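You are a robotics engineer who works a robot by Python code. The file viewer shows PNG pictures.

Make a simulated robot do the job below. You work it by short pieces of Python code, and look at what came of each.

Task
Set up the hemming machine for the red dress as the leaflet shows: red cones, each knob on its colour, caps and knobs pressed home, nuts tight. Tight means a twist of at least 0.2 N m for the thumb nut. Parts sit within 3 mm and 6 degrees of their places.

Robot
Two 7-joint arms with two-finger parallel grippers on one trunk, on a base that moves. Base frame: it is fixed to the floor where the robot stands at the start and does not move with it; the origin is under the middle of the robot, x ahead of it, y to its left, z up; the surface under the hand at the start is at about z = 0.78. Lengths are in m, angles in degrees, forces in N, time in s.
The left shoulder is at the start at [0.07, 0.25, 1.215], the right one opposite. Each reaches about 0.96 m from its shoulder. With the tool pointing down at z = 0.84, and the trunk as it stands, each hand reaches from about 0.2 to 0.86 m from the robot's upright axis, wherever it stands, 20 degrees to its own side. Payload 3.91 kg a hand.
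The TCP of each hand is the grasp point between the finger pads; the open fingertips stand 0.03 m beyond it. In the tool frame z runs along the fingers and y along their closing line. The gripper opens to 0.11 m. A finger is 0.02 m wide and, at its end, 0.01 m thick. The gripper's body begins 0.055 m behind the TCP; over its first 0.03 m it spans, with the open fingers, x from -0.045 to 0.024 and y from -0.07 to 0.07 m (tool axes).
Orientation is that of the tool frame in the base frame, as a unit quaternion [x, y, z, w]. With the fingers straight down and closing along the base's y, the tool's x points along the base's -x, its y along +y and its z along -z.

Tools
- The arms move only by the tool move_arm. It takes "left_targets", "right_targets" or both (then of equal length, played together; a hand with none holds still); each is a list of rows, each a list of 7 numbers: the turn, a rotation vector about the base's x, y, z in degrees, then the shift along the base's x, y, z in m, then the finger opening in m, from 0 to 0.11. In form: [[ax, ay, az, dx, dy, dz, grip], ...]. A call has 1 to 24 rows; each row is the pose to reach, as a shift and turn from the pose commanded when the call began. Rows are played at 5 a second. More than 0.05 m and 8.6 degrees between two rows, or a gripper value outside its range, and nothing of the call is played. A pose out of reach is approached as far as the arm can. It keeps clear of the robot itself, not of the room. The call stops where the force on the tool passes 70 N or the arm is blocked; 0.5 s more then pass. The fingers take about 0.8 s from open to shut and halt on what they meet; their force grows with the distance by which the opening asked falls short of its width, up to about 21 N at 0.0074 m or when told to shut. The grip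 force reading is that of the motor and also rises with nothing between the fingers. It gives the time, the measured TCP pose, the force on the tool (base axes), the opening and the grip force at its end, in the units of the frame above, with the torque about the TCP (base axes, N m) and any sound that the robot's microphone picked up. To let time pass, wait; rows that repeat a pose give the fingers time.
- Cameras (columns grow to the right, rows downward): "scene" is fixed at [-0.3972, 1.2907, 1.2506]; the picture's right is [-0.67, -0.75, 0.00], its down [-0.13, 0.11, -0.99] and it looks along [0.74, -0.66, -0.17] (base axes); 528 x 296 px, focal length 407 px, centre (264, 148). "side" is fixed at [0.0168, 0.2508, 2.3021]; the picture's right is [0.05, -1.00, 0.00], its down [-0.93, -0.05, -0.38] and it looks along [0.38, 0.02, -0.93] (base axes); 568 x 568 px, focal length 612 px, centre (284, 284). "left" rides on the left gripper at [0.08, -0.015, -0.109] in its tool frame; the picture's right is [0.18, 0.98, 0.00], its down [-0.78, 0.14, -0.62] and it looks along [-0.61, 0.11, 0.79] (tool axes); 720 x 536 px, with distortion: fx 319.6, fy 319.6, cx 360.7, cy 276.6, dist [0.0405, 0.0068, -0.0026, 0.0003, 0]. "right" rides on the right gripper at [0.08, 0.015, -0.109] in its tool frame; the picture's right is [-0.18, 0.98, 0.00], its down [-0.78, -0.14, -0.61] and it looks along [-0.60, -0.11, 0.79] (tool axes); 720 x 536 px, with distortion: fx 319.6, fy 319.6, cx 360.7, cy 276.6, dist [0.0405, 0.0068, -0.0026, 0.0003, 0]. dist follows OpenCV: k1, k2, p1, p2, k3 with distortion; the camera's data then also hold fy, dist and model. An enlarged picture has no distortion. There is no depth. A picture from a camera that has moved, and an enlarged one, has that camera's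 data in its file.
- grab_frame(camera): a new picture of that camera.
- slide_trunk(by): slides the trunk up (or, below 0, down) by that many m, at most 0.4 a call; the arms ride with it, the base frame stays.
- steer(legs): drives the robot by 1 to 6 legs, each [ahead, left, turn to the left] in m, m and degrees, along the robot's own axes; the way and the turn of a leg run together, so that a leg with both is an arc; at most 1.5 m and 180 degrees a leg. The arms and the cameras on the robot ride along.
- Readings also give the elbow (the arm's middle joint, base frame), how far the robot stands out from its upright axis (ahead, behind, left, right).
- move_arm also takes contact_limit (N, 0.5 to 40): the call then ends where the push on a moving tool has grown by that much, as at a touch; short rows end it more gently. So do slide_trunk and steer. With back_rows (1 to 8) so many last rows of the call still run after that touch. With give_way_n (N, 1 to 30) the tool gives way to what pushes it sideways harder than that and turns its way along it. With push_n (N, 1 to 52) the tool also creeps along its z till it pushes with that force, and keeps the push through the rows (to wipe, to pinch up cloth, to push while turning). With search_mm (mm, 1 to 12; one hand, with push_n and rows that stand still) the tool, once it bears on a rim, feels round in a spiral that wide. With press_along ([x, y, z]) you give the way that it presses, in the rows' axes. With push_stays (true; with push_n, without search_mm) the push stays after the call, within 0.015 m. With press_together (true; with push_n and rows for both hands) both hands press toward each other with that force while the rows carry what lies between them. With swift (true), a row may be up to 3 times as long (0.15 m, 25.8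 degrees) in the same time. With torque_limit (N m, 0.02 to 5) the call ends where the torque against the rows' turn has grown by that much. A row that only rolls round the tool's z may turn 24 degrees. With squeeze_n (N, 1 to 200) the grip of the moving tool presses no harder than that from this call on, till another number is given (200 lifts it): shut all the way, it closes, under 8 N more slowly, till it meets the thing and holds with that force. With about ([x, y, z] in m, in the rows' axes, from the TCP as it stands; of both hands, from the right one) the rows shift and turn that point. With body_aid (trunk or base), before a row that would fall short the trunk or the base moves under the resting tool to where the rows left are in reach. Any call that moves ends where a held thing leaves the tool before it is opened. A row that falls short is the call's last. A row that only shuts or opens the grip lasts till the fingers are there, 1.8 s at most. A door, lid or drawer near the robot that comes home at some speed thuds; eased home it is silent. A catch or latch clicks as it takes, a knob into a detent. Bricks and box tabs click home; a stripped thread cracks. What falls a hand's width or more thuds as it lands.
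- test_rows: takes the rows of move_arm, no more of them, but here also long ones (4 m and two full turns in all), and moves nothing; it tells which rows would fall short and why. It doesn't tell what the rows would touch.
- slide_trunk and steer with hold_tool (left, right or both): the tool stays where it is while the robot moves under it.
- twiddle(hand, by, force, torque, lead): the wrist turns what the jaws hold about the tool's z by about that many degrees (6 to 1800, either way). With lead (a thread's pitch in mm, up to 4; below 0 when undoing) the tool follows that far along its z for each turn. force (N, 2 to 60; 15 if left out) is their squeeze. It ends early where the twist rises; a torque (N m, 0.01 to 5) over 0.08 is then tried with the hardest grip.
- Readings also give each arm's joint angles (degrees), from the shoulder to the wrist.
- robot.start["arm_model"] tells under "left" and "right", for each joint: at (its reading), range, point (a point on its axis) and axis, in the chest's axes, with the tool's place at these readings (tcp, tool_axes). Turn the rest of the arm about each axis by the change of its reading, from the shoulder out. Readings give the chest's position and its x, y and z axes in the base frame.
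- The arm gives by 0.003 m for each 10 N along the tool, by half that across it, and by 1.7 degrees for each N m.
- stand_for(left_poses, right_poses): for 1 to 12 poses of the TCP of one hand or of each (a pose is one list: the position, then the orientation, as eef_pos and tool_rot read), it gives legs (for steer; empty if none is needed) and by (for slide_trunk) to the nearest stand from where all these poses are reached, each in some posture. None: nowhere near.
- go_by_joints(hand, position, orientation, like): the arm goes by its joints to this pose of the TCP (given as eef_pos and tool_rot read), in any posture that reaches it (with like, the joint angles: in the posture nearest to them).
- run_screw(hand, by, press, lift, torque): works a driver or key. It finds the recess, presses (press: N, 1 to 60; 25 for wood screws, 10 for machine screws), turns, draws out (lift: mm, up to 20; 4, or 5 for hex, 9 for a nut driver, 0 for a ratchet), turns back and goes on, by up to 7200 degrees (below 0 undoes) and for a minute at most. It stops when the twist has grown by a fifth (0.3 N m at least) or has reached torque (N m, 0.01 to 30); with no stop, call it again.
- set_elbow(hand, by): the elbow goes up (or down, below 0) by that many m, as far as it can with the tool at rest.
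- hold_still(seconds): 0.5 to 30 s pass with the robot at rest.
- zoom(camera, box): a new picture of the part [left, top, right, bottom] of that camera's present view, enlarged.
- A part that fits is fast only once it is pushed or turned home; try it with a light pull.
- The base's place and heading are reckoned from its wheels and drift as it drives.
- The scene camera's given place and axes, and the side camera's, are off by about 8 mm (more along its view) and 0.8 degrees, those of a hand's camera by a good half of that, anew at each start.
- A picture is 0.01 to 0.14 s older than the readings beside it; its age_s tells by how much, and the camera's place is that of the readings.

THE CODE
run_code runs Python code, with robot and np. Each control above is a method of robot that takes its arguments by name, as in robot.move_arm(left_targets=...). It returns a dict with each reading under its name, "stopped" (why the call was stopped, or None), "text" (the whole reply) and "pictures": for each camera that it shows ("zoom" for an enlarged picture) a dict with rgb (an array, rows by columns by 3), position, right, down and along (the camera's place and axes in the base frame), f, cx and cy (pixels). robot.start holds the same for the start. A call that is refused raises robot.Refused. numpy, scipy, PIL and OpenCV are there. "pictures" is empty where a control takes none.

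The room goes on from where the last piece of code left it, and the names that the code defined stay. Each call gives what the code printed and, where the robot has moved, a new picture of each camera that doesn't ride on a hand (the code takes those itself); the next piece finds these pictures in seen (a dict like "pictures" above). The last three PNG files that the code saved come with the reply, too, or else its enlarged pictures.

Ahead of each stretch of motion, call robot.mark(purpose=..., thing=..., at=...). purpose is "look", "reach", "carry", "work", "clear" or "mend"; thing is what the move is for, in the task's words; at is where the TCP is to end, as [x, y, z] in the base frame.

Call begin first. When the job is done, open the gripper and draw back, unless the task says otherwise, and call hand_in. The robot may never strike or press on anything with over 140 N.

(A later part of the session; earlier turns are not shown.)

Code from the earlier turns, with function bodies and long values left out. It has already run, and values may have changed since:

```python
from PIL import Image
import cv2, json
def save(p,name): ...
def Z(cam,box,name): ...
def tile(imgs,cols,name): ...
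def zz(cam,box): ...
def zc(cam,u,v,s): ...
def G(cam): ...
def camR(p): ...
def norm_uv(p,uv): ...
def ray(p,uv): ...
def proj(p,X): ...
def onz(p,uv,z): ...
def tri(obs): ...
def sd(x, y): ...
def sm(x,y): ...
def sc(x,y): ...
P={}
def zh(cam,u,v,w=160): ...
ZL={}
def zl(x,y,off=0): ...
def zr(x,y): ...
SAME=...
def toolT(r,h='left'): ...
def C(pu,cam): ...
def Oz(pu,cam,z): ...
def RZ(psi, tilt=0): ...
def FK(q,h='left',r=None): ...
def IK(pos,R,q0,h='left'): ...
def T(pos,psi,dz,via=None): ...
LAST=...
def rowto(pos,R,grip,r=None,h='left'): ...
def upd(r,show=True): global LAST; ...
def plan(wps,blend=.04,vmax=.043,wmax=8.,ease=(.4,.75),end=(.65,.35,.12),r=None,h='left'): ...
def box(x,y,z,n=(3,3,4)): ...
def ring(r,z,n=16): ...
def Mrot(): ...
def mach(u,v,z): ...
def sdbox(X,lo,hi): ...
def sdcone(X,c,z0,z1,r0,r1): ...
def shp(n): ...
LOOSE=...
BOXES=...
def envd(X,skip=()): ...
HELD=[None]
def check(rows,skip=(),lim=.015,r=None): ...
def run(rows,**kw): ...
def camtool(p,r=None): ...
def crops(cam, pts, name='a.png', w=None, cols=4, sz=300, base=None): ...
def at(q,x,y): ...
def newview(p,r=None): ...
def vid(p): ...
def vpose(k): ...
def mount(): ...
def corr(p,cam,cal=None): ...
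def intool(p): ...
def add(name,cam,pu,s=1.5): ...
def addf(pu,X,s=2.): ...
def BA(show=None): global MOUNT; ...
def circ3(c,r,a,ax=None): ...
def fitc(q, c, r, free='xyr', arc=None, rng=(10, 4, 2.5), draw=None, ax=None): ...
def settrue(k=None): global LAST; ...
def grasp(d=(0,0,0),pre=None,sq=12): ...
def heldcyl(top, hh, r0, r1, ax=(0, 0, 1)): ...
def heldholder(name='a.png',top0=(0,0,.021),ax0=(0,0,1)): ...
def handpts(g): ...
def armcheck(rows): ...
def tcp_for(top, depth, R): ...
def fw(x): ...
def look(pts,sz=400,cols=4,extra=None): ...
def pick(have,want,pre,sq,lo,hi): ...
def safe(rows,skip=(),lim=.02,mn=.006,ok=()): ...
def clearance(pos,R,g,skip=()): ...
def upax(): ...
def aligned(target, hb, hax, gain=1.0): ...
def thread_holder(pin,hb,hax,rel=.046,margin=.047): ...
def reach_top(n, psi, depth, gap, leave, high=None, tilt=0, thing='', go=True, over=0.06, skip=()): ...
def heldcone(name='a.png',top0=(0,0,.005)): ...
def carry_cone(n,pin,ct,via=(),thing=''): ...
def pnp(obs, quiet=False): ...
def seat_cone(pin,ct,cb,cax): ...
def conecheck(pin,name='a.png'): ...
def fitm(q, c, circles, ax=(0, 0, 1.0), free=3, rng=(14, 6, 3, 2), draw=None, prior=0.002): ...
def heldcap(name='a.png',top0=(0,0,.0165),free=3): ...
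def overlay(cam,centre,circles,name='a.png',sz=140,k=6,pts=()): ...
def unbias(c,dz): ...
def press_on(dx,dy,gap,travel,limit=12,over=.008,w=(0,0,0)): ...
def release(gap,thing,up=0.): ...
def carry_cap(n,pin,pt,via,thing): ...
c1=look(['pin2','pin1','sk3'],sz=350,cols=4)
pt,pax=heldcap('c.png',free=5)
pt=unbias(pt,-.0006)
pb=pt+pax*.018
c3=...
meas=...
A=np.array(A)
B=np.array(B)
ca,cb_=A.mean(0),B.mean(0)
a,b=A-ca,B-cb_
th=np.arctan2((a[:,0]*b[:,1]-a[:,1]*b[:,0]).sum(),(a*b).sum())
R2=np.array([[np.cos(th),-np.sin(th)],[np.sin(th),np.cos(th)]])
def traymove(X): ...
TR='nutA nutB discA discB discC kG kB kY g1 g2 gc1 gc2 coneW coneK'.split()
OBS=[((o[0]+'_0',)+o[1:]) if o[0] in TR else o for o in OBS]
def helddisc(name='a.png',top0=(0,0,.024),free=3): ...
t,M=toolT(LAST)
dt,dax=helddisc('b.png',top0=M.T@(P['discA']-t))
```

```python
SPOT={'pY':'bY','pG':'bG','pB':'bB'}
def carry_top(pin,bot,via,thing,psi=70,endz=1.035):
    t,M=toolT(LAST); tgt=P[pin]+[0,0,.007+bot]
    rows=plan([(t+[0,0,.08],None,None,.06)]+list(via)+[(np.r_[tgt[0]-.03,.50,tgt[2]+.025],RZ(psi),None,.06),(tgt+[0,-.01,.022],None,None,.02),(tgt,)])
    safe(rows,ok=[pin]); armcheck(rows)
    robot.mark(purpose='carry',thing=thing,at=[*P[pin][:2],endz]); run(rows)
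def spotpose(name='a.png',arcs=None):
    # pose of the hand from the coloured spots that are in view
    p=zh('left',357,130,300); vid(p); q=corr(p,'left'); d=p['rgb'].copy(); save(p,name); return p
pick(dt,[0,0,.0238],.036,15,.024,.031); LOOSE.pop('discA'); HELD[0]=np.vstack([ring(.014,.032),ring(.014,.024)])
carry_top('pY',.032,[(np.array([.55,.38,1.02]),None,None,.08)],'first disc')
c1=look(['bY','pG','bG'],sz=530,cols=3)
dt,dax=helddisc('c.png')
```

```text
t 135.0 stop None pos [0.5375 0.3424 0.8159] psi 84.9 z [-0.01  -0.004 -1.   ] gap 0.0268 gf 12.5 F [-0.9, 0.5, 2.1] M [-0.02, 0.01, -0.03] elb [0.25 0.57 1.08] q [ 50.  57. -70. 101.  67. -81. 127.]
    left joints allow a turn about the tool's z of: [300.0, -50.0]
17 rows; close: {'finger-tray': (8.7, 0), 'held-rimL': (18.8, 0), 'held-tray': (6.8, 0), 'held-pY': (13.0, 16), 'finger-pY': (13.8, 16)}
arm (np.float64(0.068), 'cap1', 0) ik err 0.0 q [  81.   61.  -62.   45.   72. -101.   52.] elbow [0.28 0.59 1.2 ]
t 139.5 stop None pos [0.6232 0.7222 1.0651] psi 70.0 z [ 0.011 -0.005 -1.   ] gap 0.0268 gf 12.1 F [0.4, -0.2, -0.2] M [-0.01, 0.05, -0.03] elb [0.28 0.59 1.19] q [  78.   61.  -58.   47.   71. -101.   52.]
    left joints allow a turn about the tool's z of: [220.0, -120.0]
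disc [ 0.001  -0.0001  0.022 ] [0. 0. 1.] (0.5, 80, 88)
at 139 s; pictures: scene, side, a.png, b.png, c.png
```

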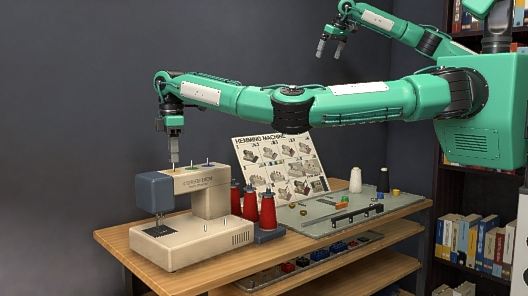

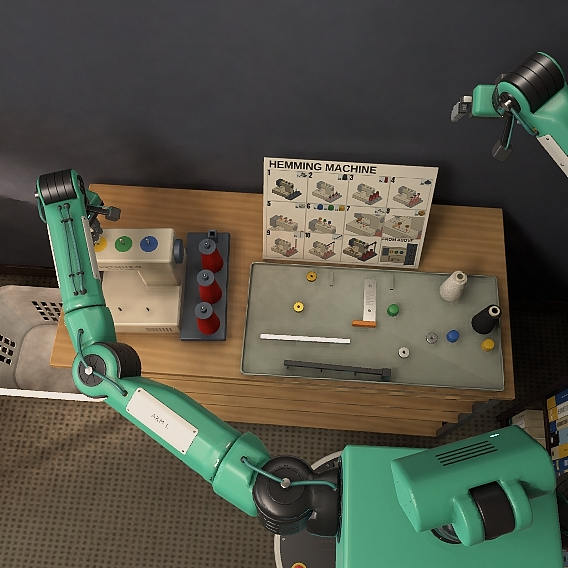

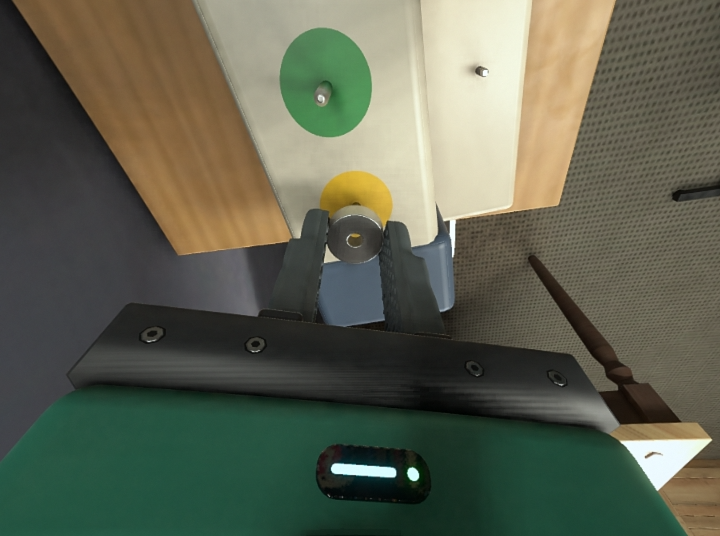

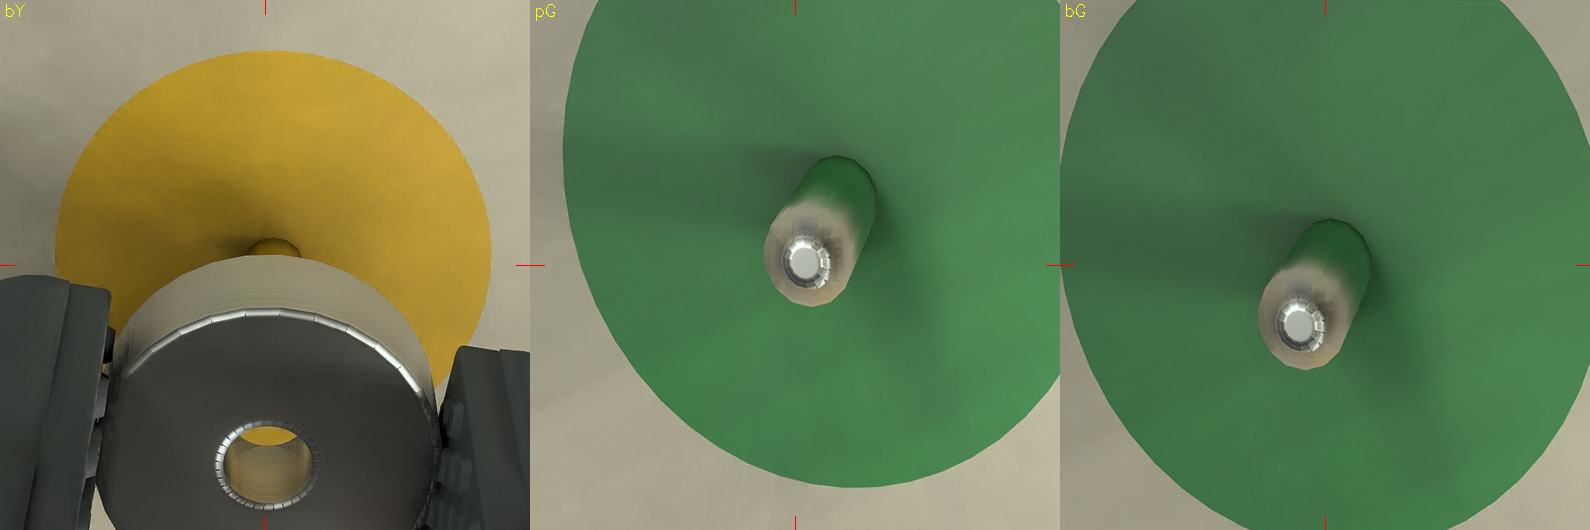

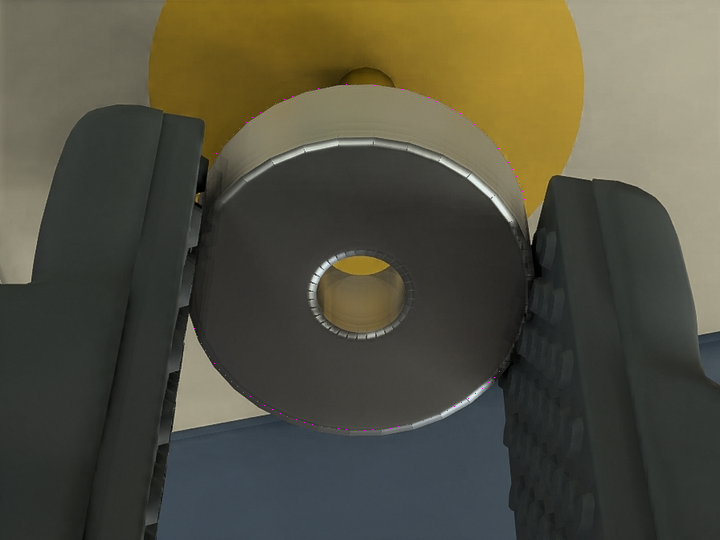

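```python
def spotobs(n,arc=None,w=170):
    u,v=proj(corr(G('left'),'left'),P[n])[0]; p=zh('left',u,v,w); q=corr(p,'left')
    x,e,k=fitc(q,P[n],.021,'xy',arc=arc,rng=(22,8,3)); y,e2,k=fitc(q,x[:3],.021,'xyr',arc=arc,rng=(4,2.5)); print(n,((y[:3]-P[n])*1000).round(2),'r %.2f'%(y[3]*1000),e2,k)
    return [(P[n]+o,(p,proj(q,y[:3]+o*y[3]/.021)[0]),1.5) for o in np.array([[.021,0,0],[-.021,0,0],[0,.021,0],[0,-.021,0]])]
def psi_now(): t,M=toolT(LAST); return np.degrees(np.arctan2(-M[0,1],M[1,1]))
def neararc(w=75): a=180+psi_now(); return [(a-w,a+w)]
ob=spotobs('bY',neararc(90))+spotobs('bG')+[('pG',at(c1['pG'],804.5,263),2)]
for o in ob[:8:4]: pass
pnp(ob)
t,M=toolT(LAST); db=dt+dax*.008; print('bottom - tip',(t+M@db-P['pY'])*1000, M@dax)
q,d=overlay('scene',P['pY']+[0,0,.003],[(t+M@db,.014),(P['pY'],.0013),(P['pY']-[0,0,.01],.003)])
```

```text
bY [-0.75  0.3   0.  ] r 20.98 0.22 60
bG [-0.66 -0.05  0.  ] r 21.05 0.2 120
pnp [-0.01 -0.03 -0.03] [ 0.8  0.1 -0.7] res mm [0.16 0.09 0.04 0.18 0.06 0.06 0.08 0.01 0.02]
bottom - tip [-0.5888 -2.7001  6.6642] [ 0.0108 -0.0046 -0.9999]
at 139 s; pictures: a.png
```

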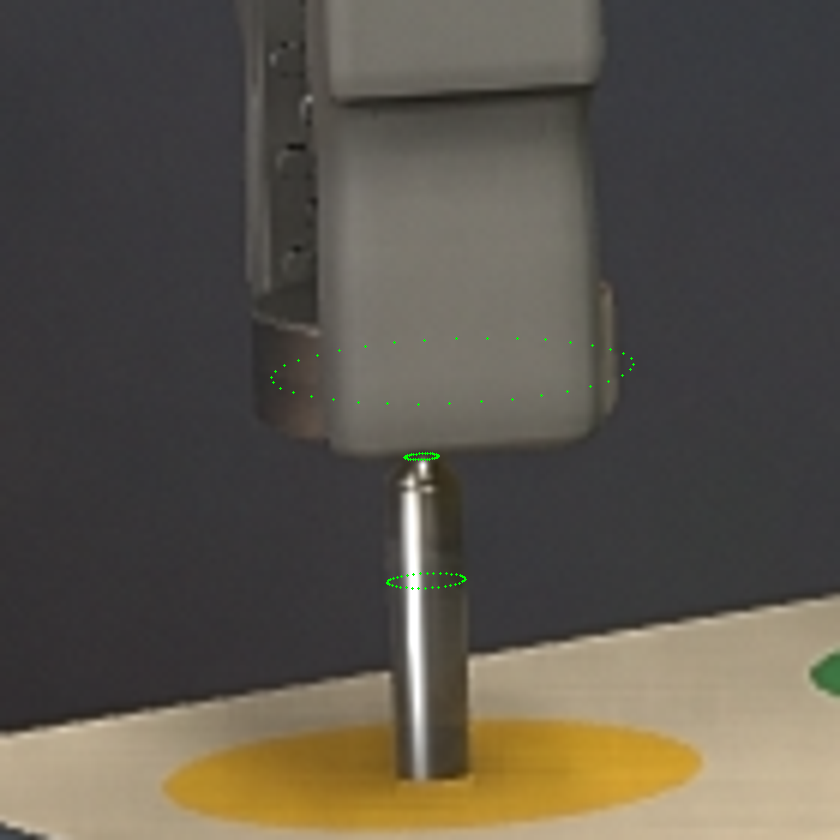

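```python
def lower_on(dx,dy,gap,travel,limit=3,over=.004,w=(0,0,0)):
    zs=[min(.001,gap/3),gap*.6]+list(np.arange(gap+.002,gap+travel+over,.0045))
    return run([[*w,dx,dy,-z,0] for z in zs],contact_limit=limit)
r=lower_on(0,.0011,.0037,.0257,over=.006)
t,M=toolT(LAST); print('disc bottom z',t[2]-.0328)
q,d=overlay('scene',P['bY']+[0,0,.01],[(P['bY'],.014),(P['pY'],.0013)])
```

```text
t 141.6 stop stopped in row 8 (left hand): the force on the tool changed by as much as was asked; the commanded pose now lies on the row's line, as far along as the tool got pos [0.6235 0.724  1.0437] psi 69.9 z [ 0.006 -0.005 -1.   ] gap 0.0268 gf 12.4 F [-3.1, -2.3, -0.8] M [-0.07, 0.11, -0.02] elb [0.28 0.59 1.18] q [ 76.  61. -58.  46.  71. -99.  52.]
    left joints allow a turn about the tool's z of: [220.0, -120.0] | stopped in row 8 (left hand): the force on the tool changed by as much as was asked; the commanded pose now lies on the row's line, as far along as the tool got
disc bottom z 1.0109000000000001
at 142 s; pictures: scene, side, a.png
```

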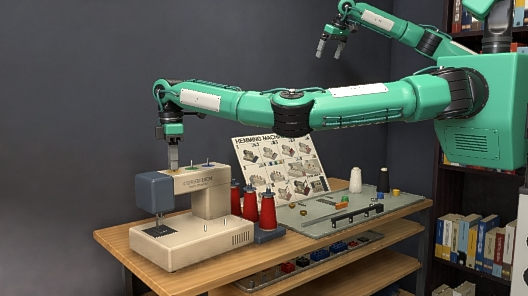

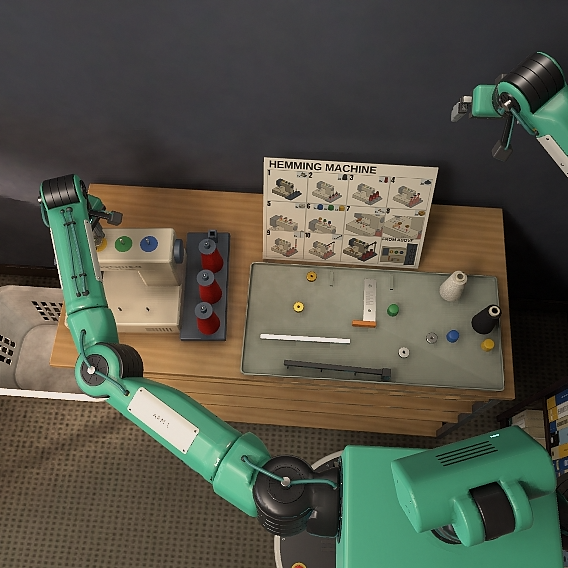

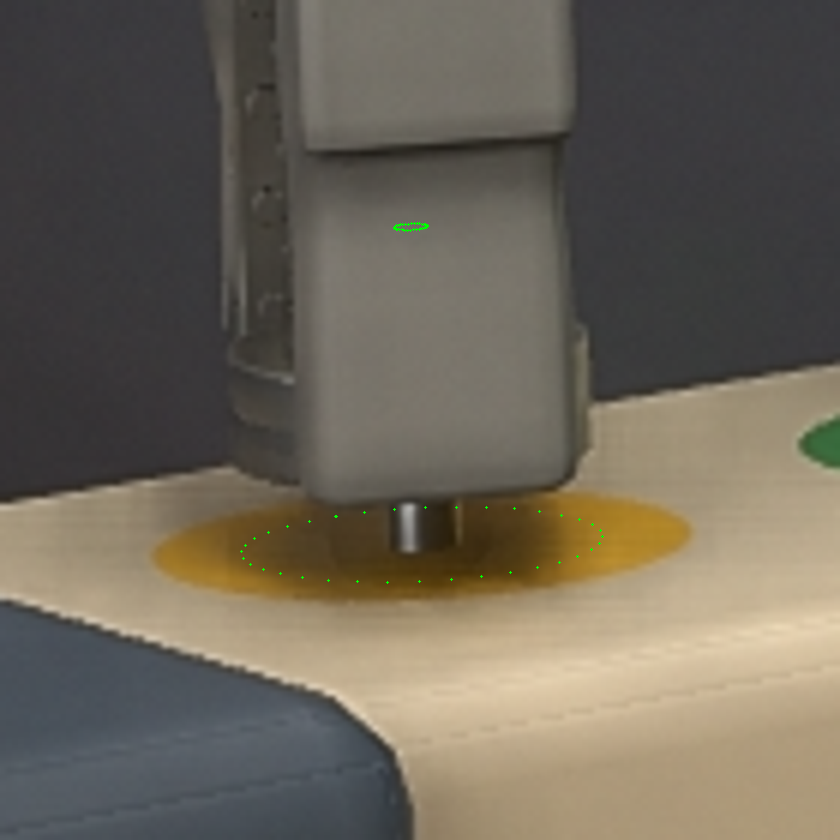

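```python
r=run([[0,0,0,-.0005,-.0004,-z,0] for z in(.003,.0055,.007)])
release(.036,'first disc'); LOOSE['disY']=P['bY']+[0,0,.008]; t,M=toolT(LAST)
def leave_top(t,gap): return [(t+[0,0,.045],None,None,.02),(np.r_[t[0]-.02,min(t[1]-.06,.56),1.085],None,gap,.05),(np.r_[t[0]-.06,.40,1.04],None,gap,.08)]
rows=reach_top('discC',68,.001,.042,leave_top(t,.042),thing='second disc',over=.05,skip=['disY','pY'],high=.90)
t,M=toolT(LAST); print(M.T@(P['discC']-t))
def helddisc(name='a.png',top0=(0,0,.0245)):
    u,v=proj(intool(G('left')),np.array(top0)+[0,0,.003])[0]; p=zh('left',u,v,120); q=intool(p); d=p['rgb'].copy()
    a,e,_=fitc(q,np.array(top0)+[0,0,.0077],.0139,'xy',rng=(28,10,4,2),arc=[(-70,70)],draw=d)
    b,e2,_=fitc(q,a[:3],.0139,'xyr',rng=(3,2),arc=[(-75,75)]); c=a[:3]-[0,0,.0077]
    for r_ in(.0041,.014):
        for u,v in proj(q,circ3(c,r_,np.linspace(0,6.28,40))): cv2.circle(d,(int(u),int(v)),1,(0,255,0),-1)
    Image.fromarray(d).save(name); print('disc',c,e,'free r',b); return c,np.array([0,0,1.])
dt,dax=helddisc('b.png',top0=M.T@(P['discC']-t))
q,d=overlay('scene',P['bY']+[0,0,.01],[(P['bY'],.014),(P['pY'],.0013)])
```

```text
t 142.5 stop None pos [0.6247 0.7236 1.038 ] psi 69.8 z [ 0.009 -0.003 -1.   ] gap 0.0268 gf 12.8 F [0.1, -0.5, -0.5] M [0.0, -0.01, -0.01] elb [0.27 0.59 1.18] q [ 75.  61. -57.  47.  72. -98.  52.]
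    left joints allow a turn about the tool's z of: [220.0, -120.0]
t 143.1 stop None pos [0.6247 0.7236 1.0383] psi 69.8 z [ 0.011 -0.005 -1.   ] gap 0.0359 gf 0.0 F [-1.2, -0.2, -0.7] M [-0.05, 0.01, -0.01] elb [0.27 0.59 1.18] q [ 75.  61. -57.  47.  72. -98.  52.]
    left joints allow a turn about the tool's z of: [220.0, -120.0]
24 rows; close: {'finger-marm': (10.1, 0), 'finger-head': (9.3, 0), 'finger-tarm': (15.2, 22), 'finger-tray': (9.3, 23)}
arm (np.float64(0.101), 'cap1', 18) ik err 0.0 q [ 52.  15. -80. 101.  54. -96. 149.] elbow [0.38 0.33 0.99]
t 148.8 stop None pos [ 0.4588 -0.0264  0.8177] psi 68.1 z [ 0.002  0.004 -1.   ] gap 0.0417 gf 0.0 F [-0.7, 1.0, -0.7] M [0.01, 0.0, 0.03] elb [0.38 0.33 0.98] q [ 51.  15. -79. 101.  53. -96. 149.]
    left joints allow a turn about the tool's z of: [330.0, -50.0]
[0.0007 0.0003 0.0264]
disc [ 0.001  -0.0008  0.0264] 0.48 free r [ 0.0013 -0.0008  0.0341  0.0137]
at 149 s; pictures: scene, side, b.png, a.png
```

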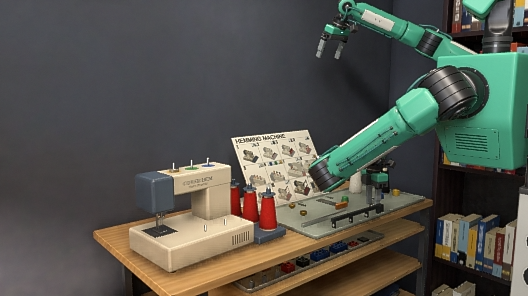

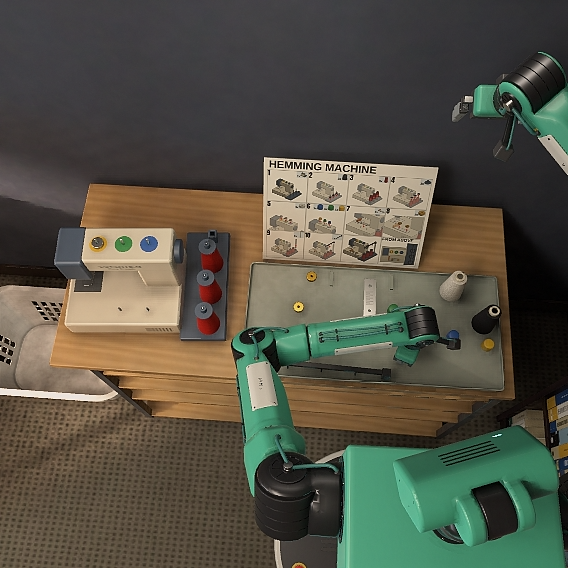

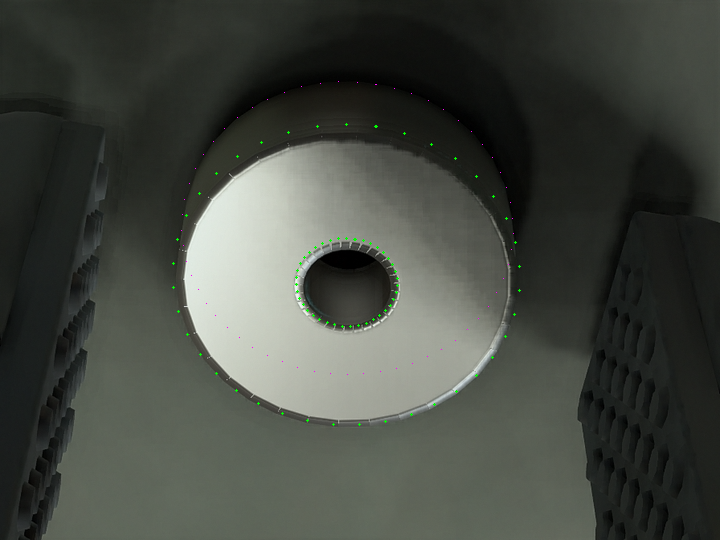

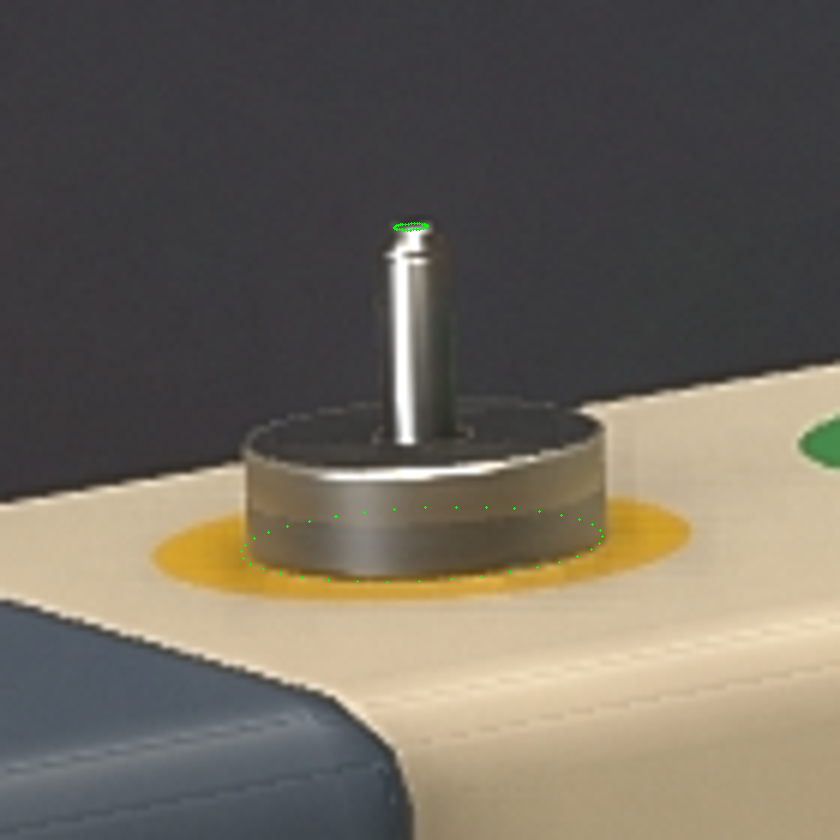

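```python
def helddisc(name='a.png',top0=(0,0,.0245)):
    u,v=proj(intool(G('left')),np.array(top0)+[0,0,.003])[0]; p=zh('left',u,v,120); q=intool(p); d=p['rgb'].copy()
    a,e,_=fitc(q,np.array(top0)+[0,0,.0081],.0139,'xy',rng=(28,10,4,2),arc=[(-70,70)],draw=d)
    b,e2,_=fitc(q,a[:3],.0139,'xyr',rng=(3,2),arc=[(-75,75)]); c=a[:3]-[0,0,.0081]
    for r_ in(.0041,.0136):
        for u,v in proj(q,circ3(c,r_,np.linspace(0,6.28,40))): cv2.circle(d,(int(u),int(v)),1,(0,255,0),-1)
    Image.fromarray(d).save(name); print('disc',c,e,'free r',b); return c,np.array([0,0,1.])
pick([.0008,-.0008,.0268],[0,0,.024],.036,15,.024,.031); LOOSE.pop('discC'); HELD[0]=np.vstack([ring(.014,.0325),ring(.014,.024)])
carry_top('pG',.0335,[(np.array([.48,.12,.95]),None,None,.12)],'second disc')
dt,dax=helddisc('c.png')
ob=spotobs('bG',neararc(90))+spotobs('bB'); pnp(ob)
t,M=toolT(LAST); db=dt+dax*.008; print('bottom - tip',(t+M@db-P['pG'])*1000, M@dax)
q,d=overlay('scene',P['pG']+[0,0,.003],[(t+M@db,.014),(P['pG'],.0013),(P['pG']-[0,0,.01],.003)])
```

```text
t 150.2 stop None pos [ 0.4564 -0.026   0.8155] psi 68.1 z [ 0.001  0.006 -1.   ] gap 0.0269 gf 12.6 F [-0.1, -1.7, 2.2] M [-0.02, -0.01, 0.02] elb [0.38 0.33 0.98] q [ 51.  15. -79. 101.  53. -96. 149.]
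    left joints allow a turn about the tool's z of: [330.0, -50.0]
22 rows; close: {'finger-tray': (8.7, 0), 'held-tray': (6.2, 0), 'held-pG': (13.6, 21), 'finger-pG': (14.8, 21)}
arm (np.float64(0.103), 'cap1', 3) ik err 0.0 q [  74.   62.  -55.   58.   72. -103.   62.] elbow [0.27 0.59 1.18]
t 155.5 stop None pos [0.6313 0.6651 1.0715] psi 70.0 z [-0.004 -0.001 -1.   ] gap 0.0269 gf 12.4 F [0.1, 0.5, 0.5] M [0.02, -0.02, 0.0] elb [0.27 0.59 1.19] q [  77.   62.  -60.   58.   74. -102.   62.]
    left joints allow a turn about the tool's z of: [230.0, -110.0]
disc [0.0008 0.     0.0245] 0.24 free r [0.0009 0.     0.0326 0.0138]
bG [0.13 0.81 0.  ] r 21.04 0.22 60
bB [-0.03  0.4   0.  ] r 21.04 0.25 120
pnp [-0.03 -0.    0.07] [-0.  -0.3 -0.8] res mm [0.1  0.14 0.05 0.17 0.09 0.08 0.12 0.02]
bottom - tip [ 3.1477 -0.7027 10.5564] [-0.003  -0.0007 -1.    ]
at 156 s; pictures: scene, side, c.png, a.png
```

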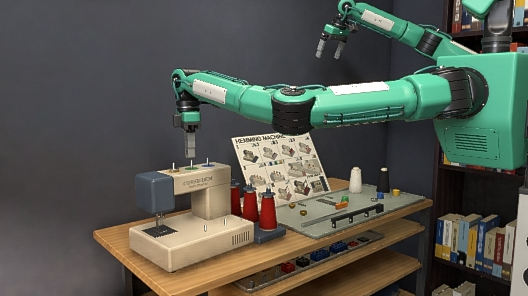

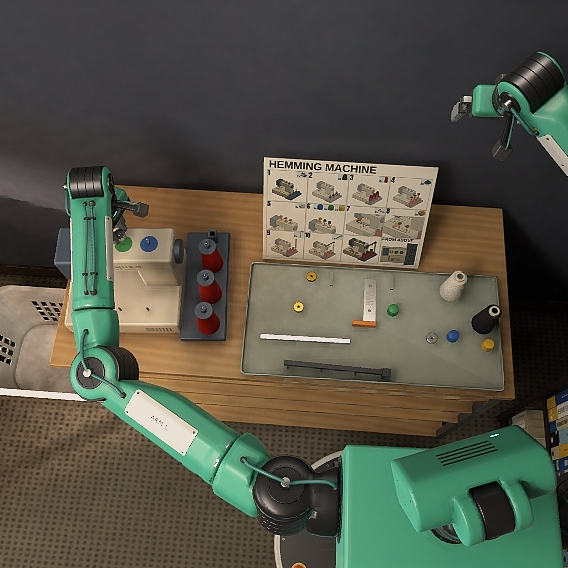

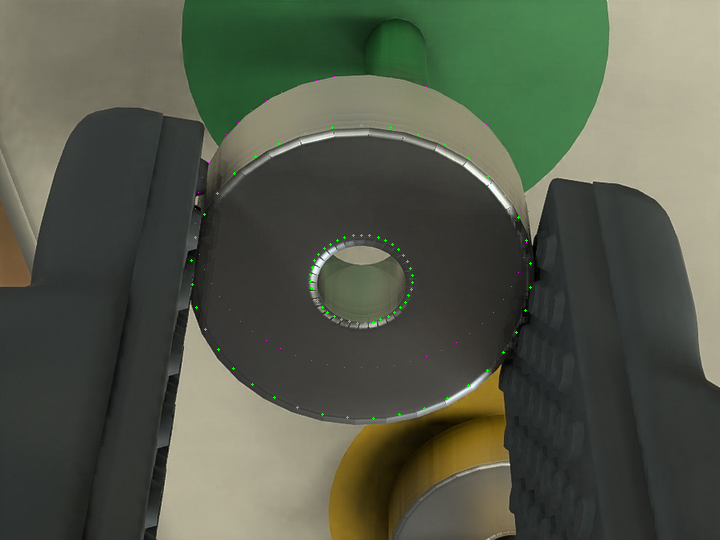

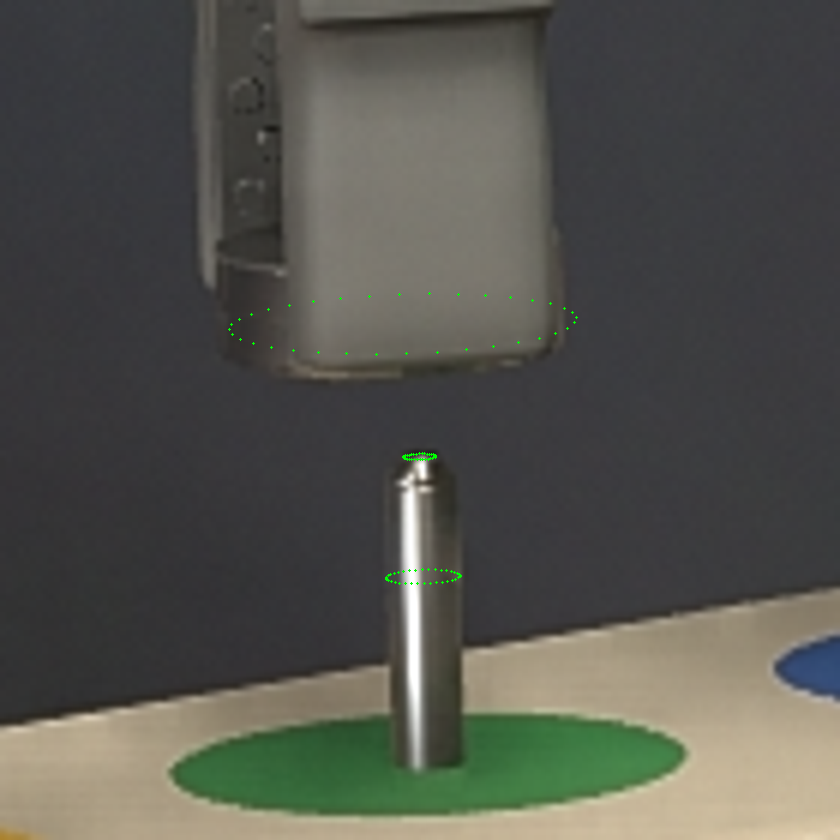

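```python
r=lower_on(-.0035,-.0002,.0083,.0257,limit=6,over=.003)
t,M=toolT(LAST); print('disc bottom z',t[2]-.0325)
assert t[2]-.0325<1.008
release(.036,'second disc'); LOOSE['disG']=P['bG']+[0,0,.008]; t,M=toolT(LAST)
rows=reach_top('discB',68,.002,.042,leave_top(t,.042),thing='third disc',over=.05,skip=['disG','pG'],high=.90)
t,M=toolT(LAST); print(M.T@(P['discB']-t)); dt,dax=helddisc('b.png',top0=M.T@(P['discB']-t))
q,d=overlay('scene',P['bG']+[0,0,.01],[(P['bG'],.014),(P['pG'],.0013)])
```

```text
t 156.9 stop stopped in row 5 (left hand): the force on the tool changed by as much as was asked; the commanded pose now lies on the row's line, as far along as the tool got pos [0.6255 0.6638 1.0614] psi 70.0 z [-0.004 -0.001 -1.   ] gap 0.0267 gf 11.6 F [-0.4, -0.1, -0.9] M [-0.02, -0.04, -0.03] elb [0.26 0.6  1.19] q [  75.   63.  -59.   60.   75. -102.   63.]
    left joints allow a turn about the tool's z of: [230.0, -110.0] | stopped in row 5 (left hand): the force on the tool changed by as much as was asked; the commanded pose now lies on the row's line, as far along as the tool got
disc bottom z 1.0289
Traceback (most recent call last):
  File "code72", line 4, in <module>
    assert t[2]-.0325<1.008
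           ^^^^^^^^^^^^^^^^
AssertionError
at 157 s; pictures: scene, side
```

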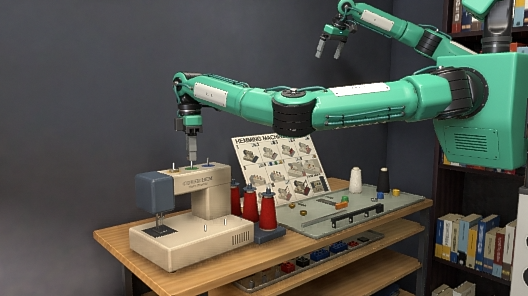

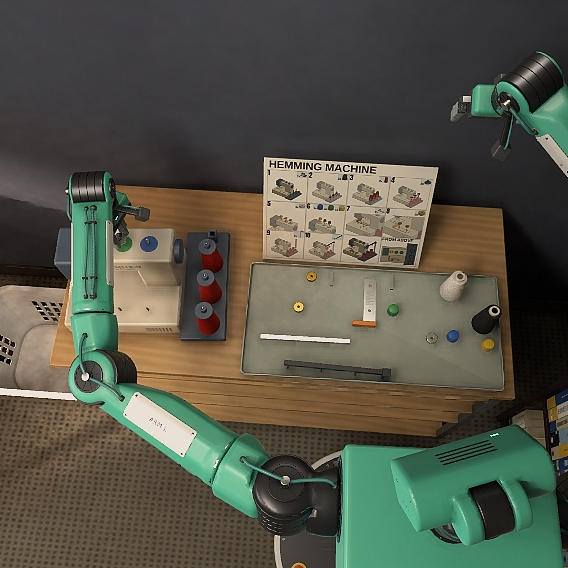

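```python
RS=.0208
def spotobs(n,arc=None,w=170):
    u,v=proj(corr(G('left'),'left'),P[n])[0]; p=zh('left',u,v,w); q=corr(p,'left')
    x,e,k=fitc(q,P[n],.021,'xy',arc=arc,rng=(26,8,3)); y,e2,k=fitc(q,x[:3],.021,'xyr',arc=arc,rng=(4,2.5)); print(n,((y[:3]-P[n])*1000).round(2),'r %.2f'%(y[3]*1000),e2,k)
    return [(P[n]+o,(p,proj(q,y[:3]+o*y[3]/RS)[0]),.6) for o in np.array([[RS,0,0],[-RS,0,0],[0,RS,0],[0,-RS,0]])]
dt,dax=helddisc('c.png')
ob=spotobs('bG',neararc(80))+spotobs('bB'); pnp(ob)
t,M=toolT(LAST); db=dt+dax*.008; print('bottom - tip',(t+M@db-P['pG'])*1000, M@dax)
q,d=overlay('scene',P['pG']+[0,0,.003],[(t+M@db,.014),(P['pG'],.0013),(P['pG']-[0,0,.01],.003)])
```

```text
disc [-0.     -0.0002  0.0245] 0.39 free r [ 0.0005 -0.      0.0326  0.0134]
bG [-0.75  1.05  0.  ] r 21.01 0.21 54
bB [-0.99  0.78  0.  ] r 20.99 0.24 120
pnp [0.02 0.05 0.14] [ 1.  -0.6 -1. ] res mm [0.15 0.08 0.04 0.18 0.1  0.1  0.14 0.03]
bottom - tip [-1.245  -1.0616  0.1045] [-0.005   0.0004 -1.    ]
at 157 s; pictures: c.png, a.png
```

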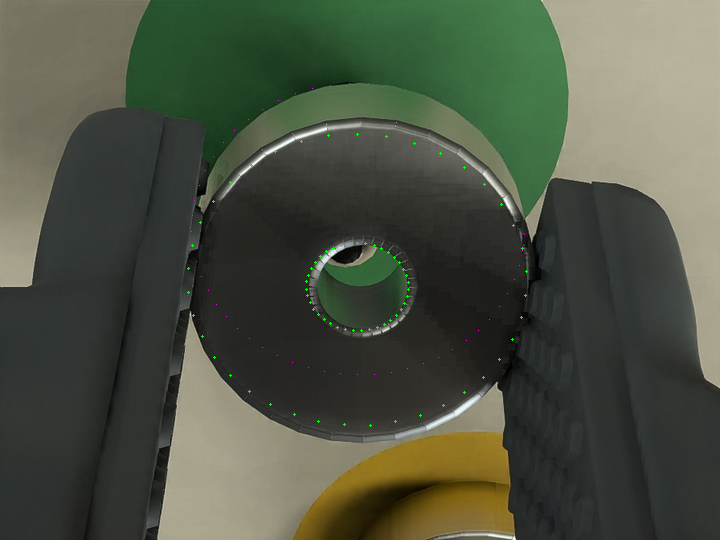

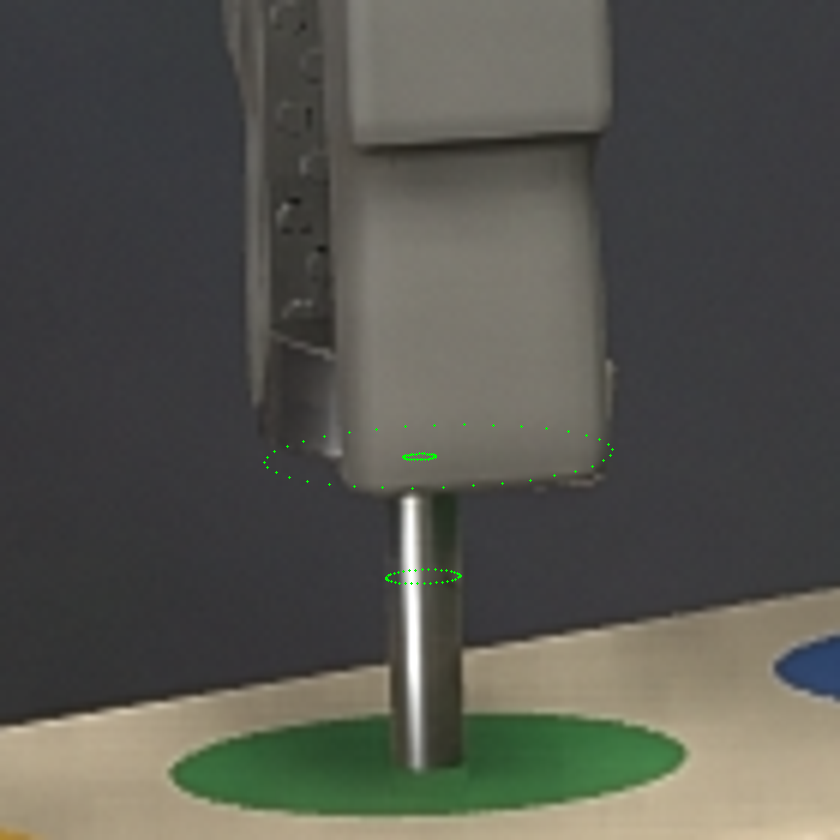

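```python
robot.mark(purpose='mend',thing='second disc',at=[*P['pG'][:2],1.036])
r=run([[0,0,0,.0011,.0009,-z,0] for z in(0,.002,.005,.008,.012)],contact_limit=6)
dt,dax=helddisc('c.png')
q,d=overlay('scene',P['pG']+[0,0,-.01],[(P['bG'],.014),(P['pG'],.0013)])
```

```text
t 158.3 stop None pos [0.6277 0.6631 1.053 ] psi 70.0 z [-0.003  0.    -1.   ] gap 0.0267 gf 11.5 F [1.5, 2.5, 0.4] M [0.03, -0.04, 0.0] elb [0.26 0.6  1.18] q [  74.   63.  -59.   59.   75. -100.   63.]
    left joints allow a turn about the tool's z of: [230.0, -110.0]
disc [-0.     -0.0002  0.0245] 0.45 free r [ 0.0002 -0.0001  0.0326  0.0137]
at 158 s; pictures: scene, side, c.png, a.png
```

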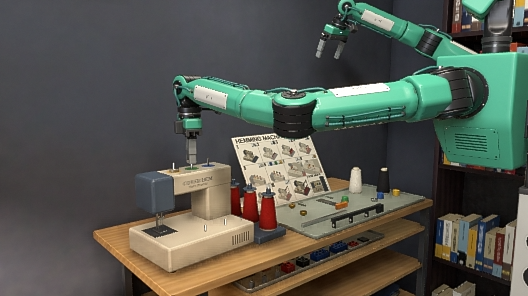

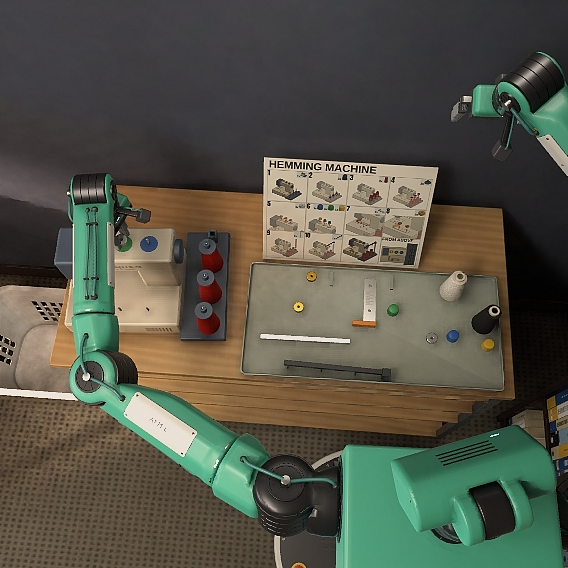

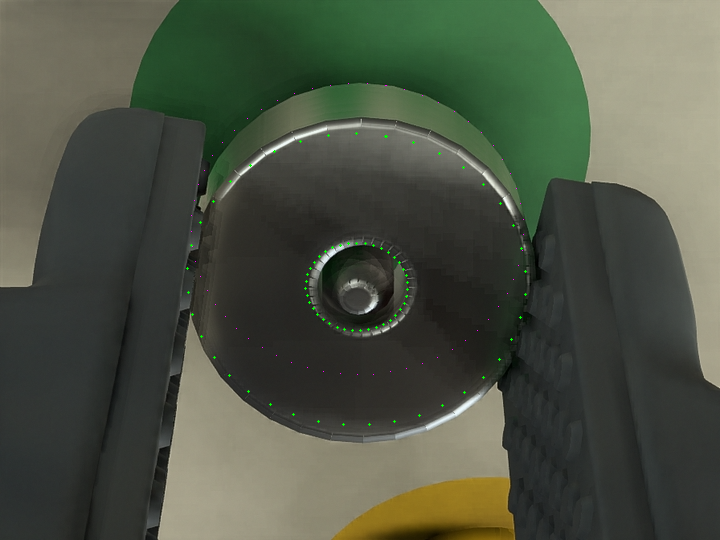

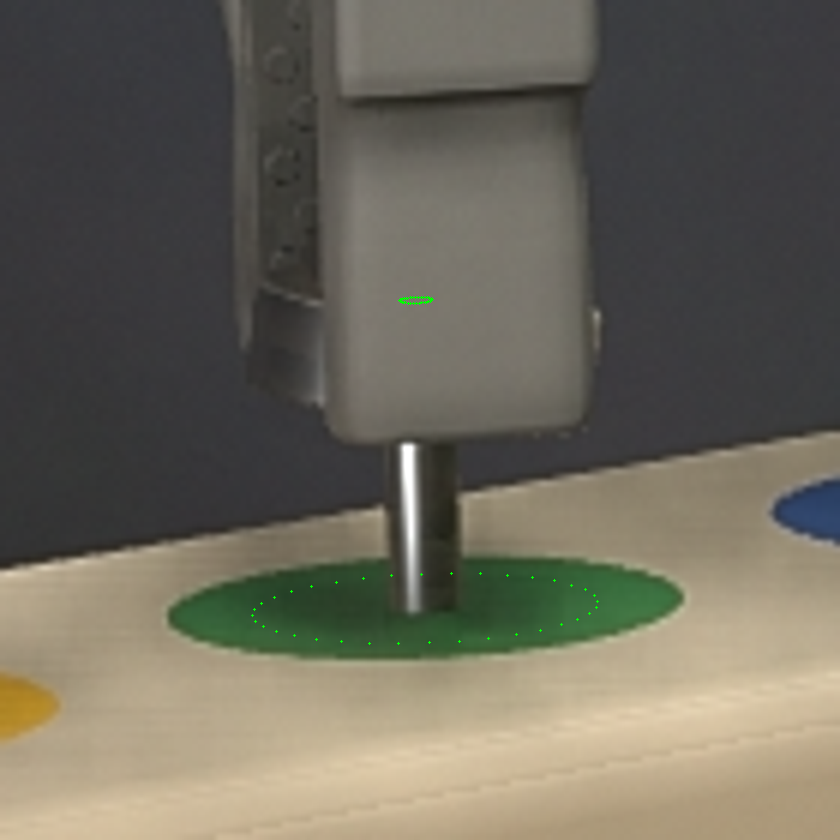

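```python
r=run([[0,0,0,.0003,.0006,-z,0] for z in(.003,.006,.009,.012,.0145)],contact_limit=8)
dt,dax=helddisc('c.png')
q,d=overlay('scene',P['pG']+[0,0,-.01],[(P['bG'],.014),(P['pG'],.0013)])
```

```text
t 159.7 stop None pos [0.6279 0.6642 1.0372] psi 70.0 z [-0.004 -0.001 -1.   ] gap 0.0266 gf 11.8 F [0.3, 0.0, -0.9] M [0.02, -0.06, 0.0] elb [0.26 0.6  1.18] q [ 73.  63. -59.  59.  75. -99.  63.]
    left joints allow a turn about the tool's z of: [230.0, -110.0]
disc [-0.0003  0.      0.0245] 0.58 free r [-0.      0.      0.0326  0.0137]
at 160 s; pictures: scene, side, c.png, a.png
```

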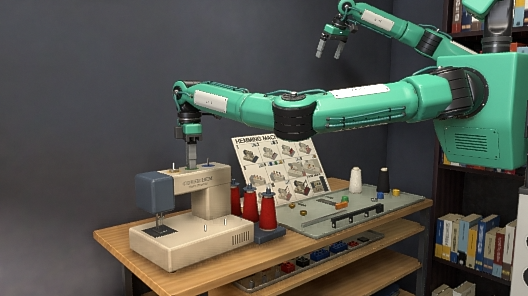

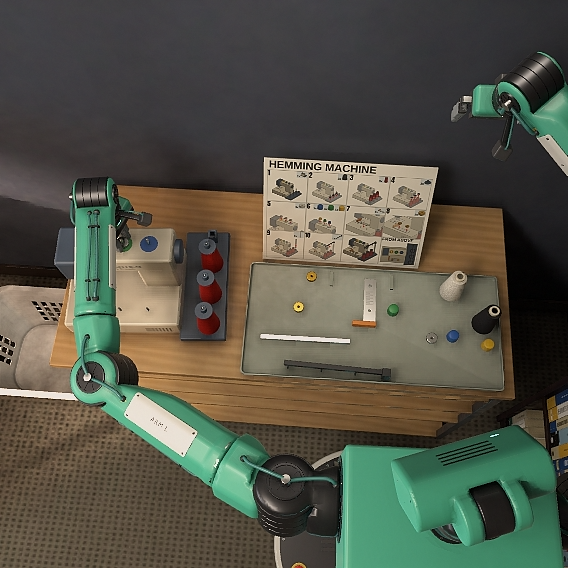

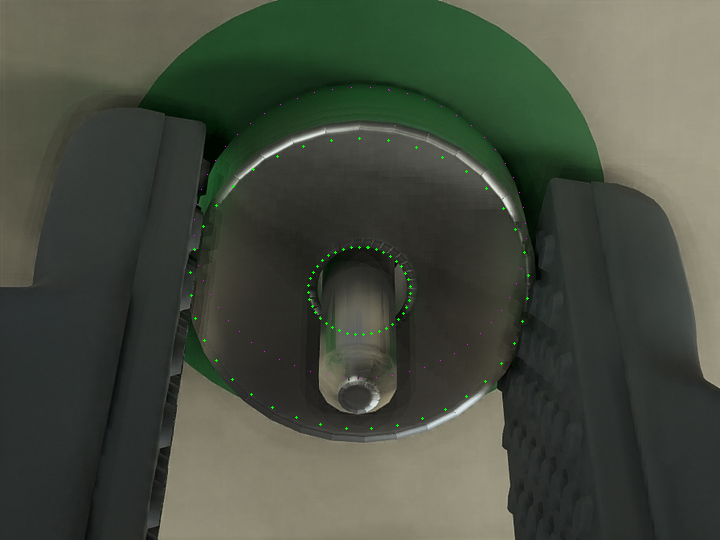

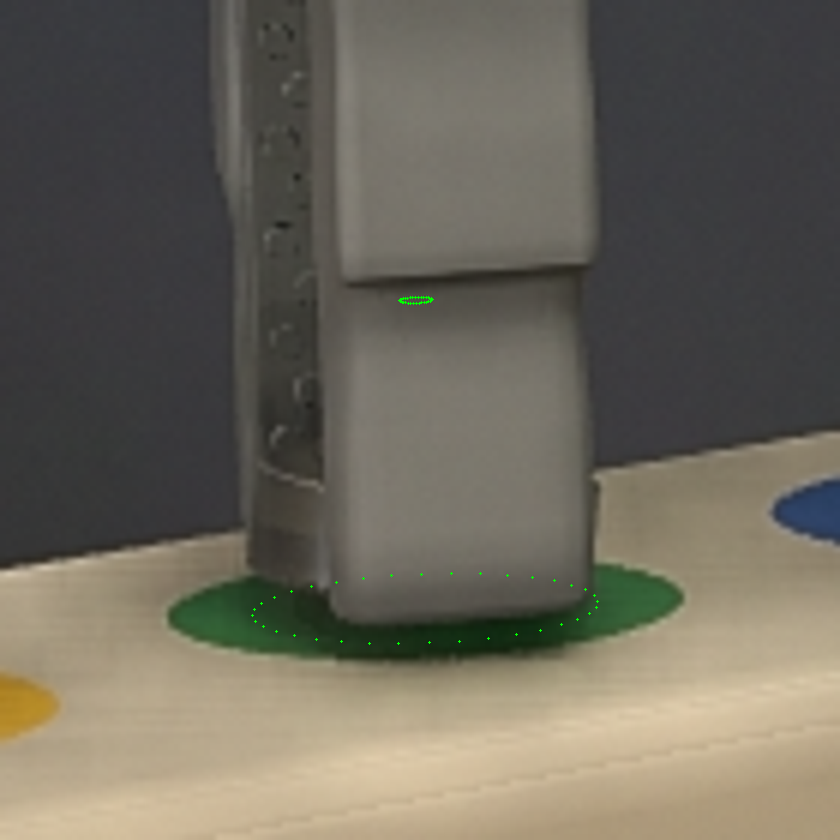

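```python
release(.036,'second disc'); LOOSE['disG']=P['bG']+[0,0,.008]; t,M=toolT(LAST)
rows=reach_top('discB',68,.002,.042,leave_top(t,.042),thing='third disc',over=.05,skip=['disG','pG'],high=.90)
t,M=toolT(LAST); print(M.T@(P['discB']-t)); dt,dax=helddisc('b.png',top0=M.T@(P['discB']-t))
q,d=overlay('scene',P['bG']+[0,0,.01],[(P['bG'],.014),(P['pG'],.0013)])
c1=crops('left',{n:P[n]-[0,0,.008] for n in['kB']},'c.png',sz=530,w=170)
```

```text
t 160.2 stop None pos [0.6275 0.6635 1.037 ] psi 70.0 z [-0.005 -0.003 -1.   ] gap 0.0357 gf 0.0 F [-0.3, -0.2, 0.4] M [-0.01, 0.0, 0.02] elb [0.26 0.6  1.18] q [ 73.  63. -59.  59.  75. -99.  63.]
    left joints allow a turn about the tool's z of: [230.0, -110.0]
24 rows; close: {'finger-column': (10.3, 0), 'finger-marm': (9.0, 0), 'finger-tray': (8.4, 23)}
arm (np.float64(0.11), 'cap1', 16) ik err 0.0 q [ 56.   4. -81.  86.  56. -92. 146.] elbow [0.41 0.26 1.01]
t 166.0 stop None pos [ 0.4989 -0.0987  0.8211] psi 68.2 z [ 0.  0. -1.] gap 0.0414 gf 0.0 F [-0.7, -0.5, 0.1] M [-0.04, 0.01, 0.02] elb [0.4  0.26 1.01] q [ 56.   4. -81.  86.  56. -93. 147.]
    left joints allow a turn about the tool's z of: [320.0, -50.0]
[-0.0001 -0.0018  0.0297]
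disc [-0.0006 -0.0011  0.0297] 0.2 free r [-0.0004 -0.0012  0.0378  0.0137]
at 166 s; pictures: scene, side, b.png, a.png, c.png
```

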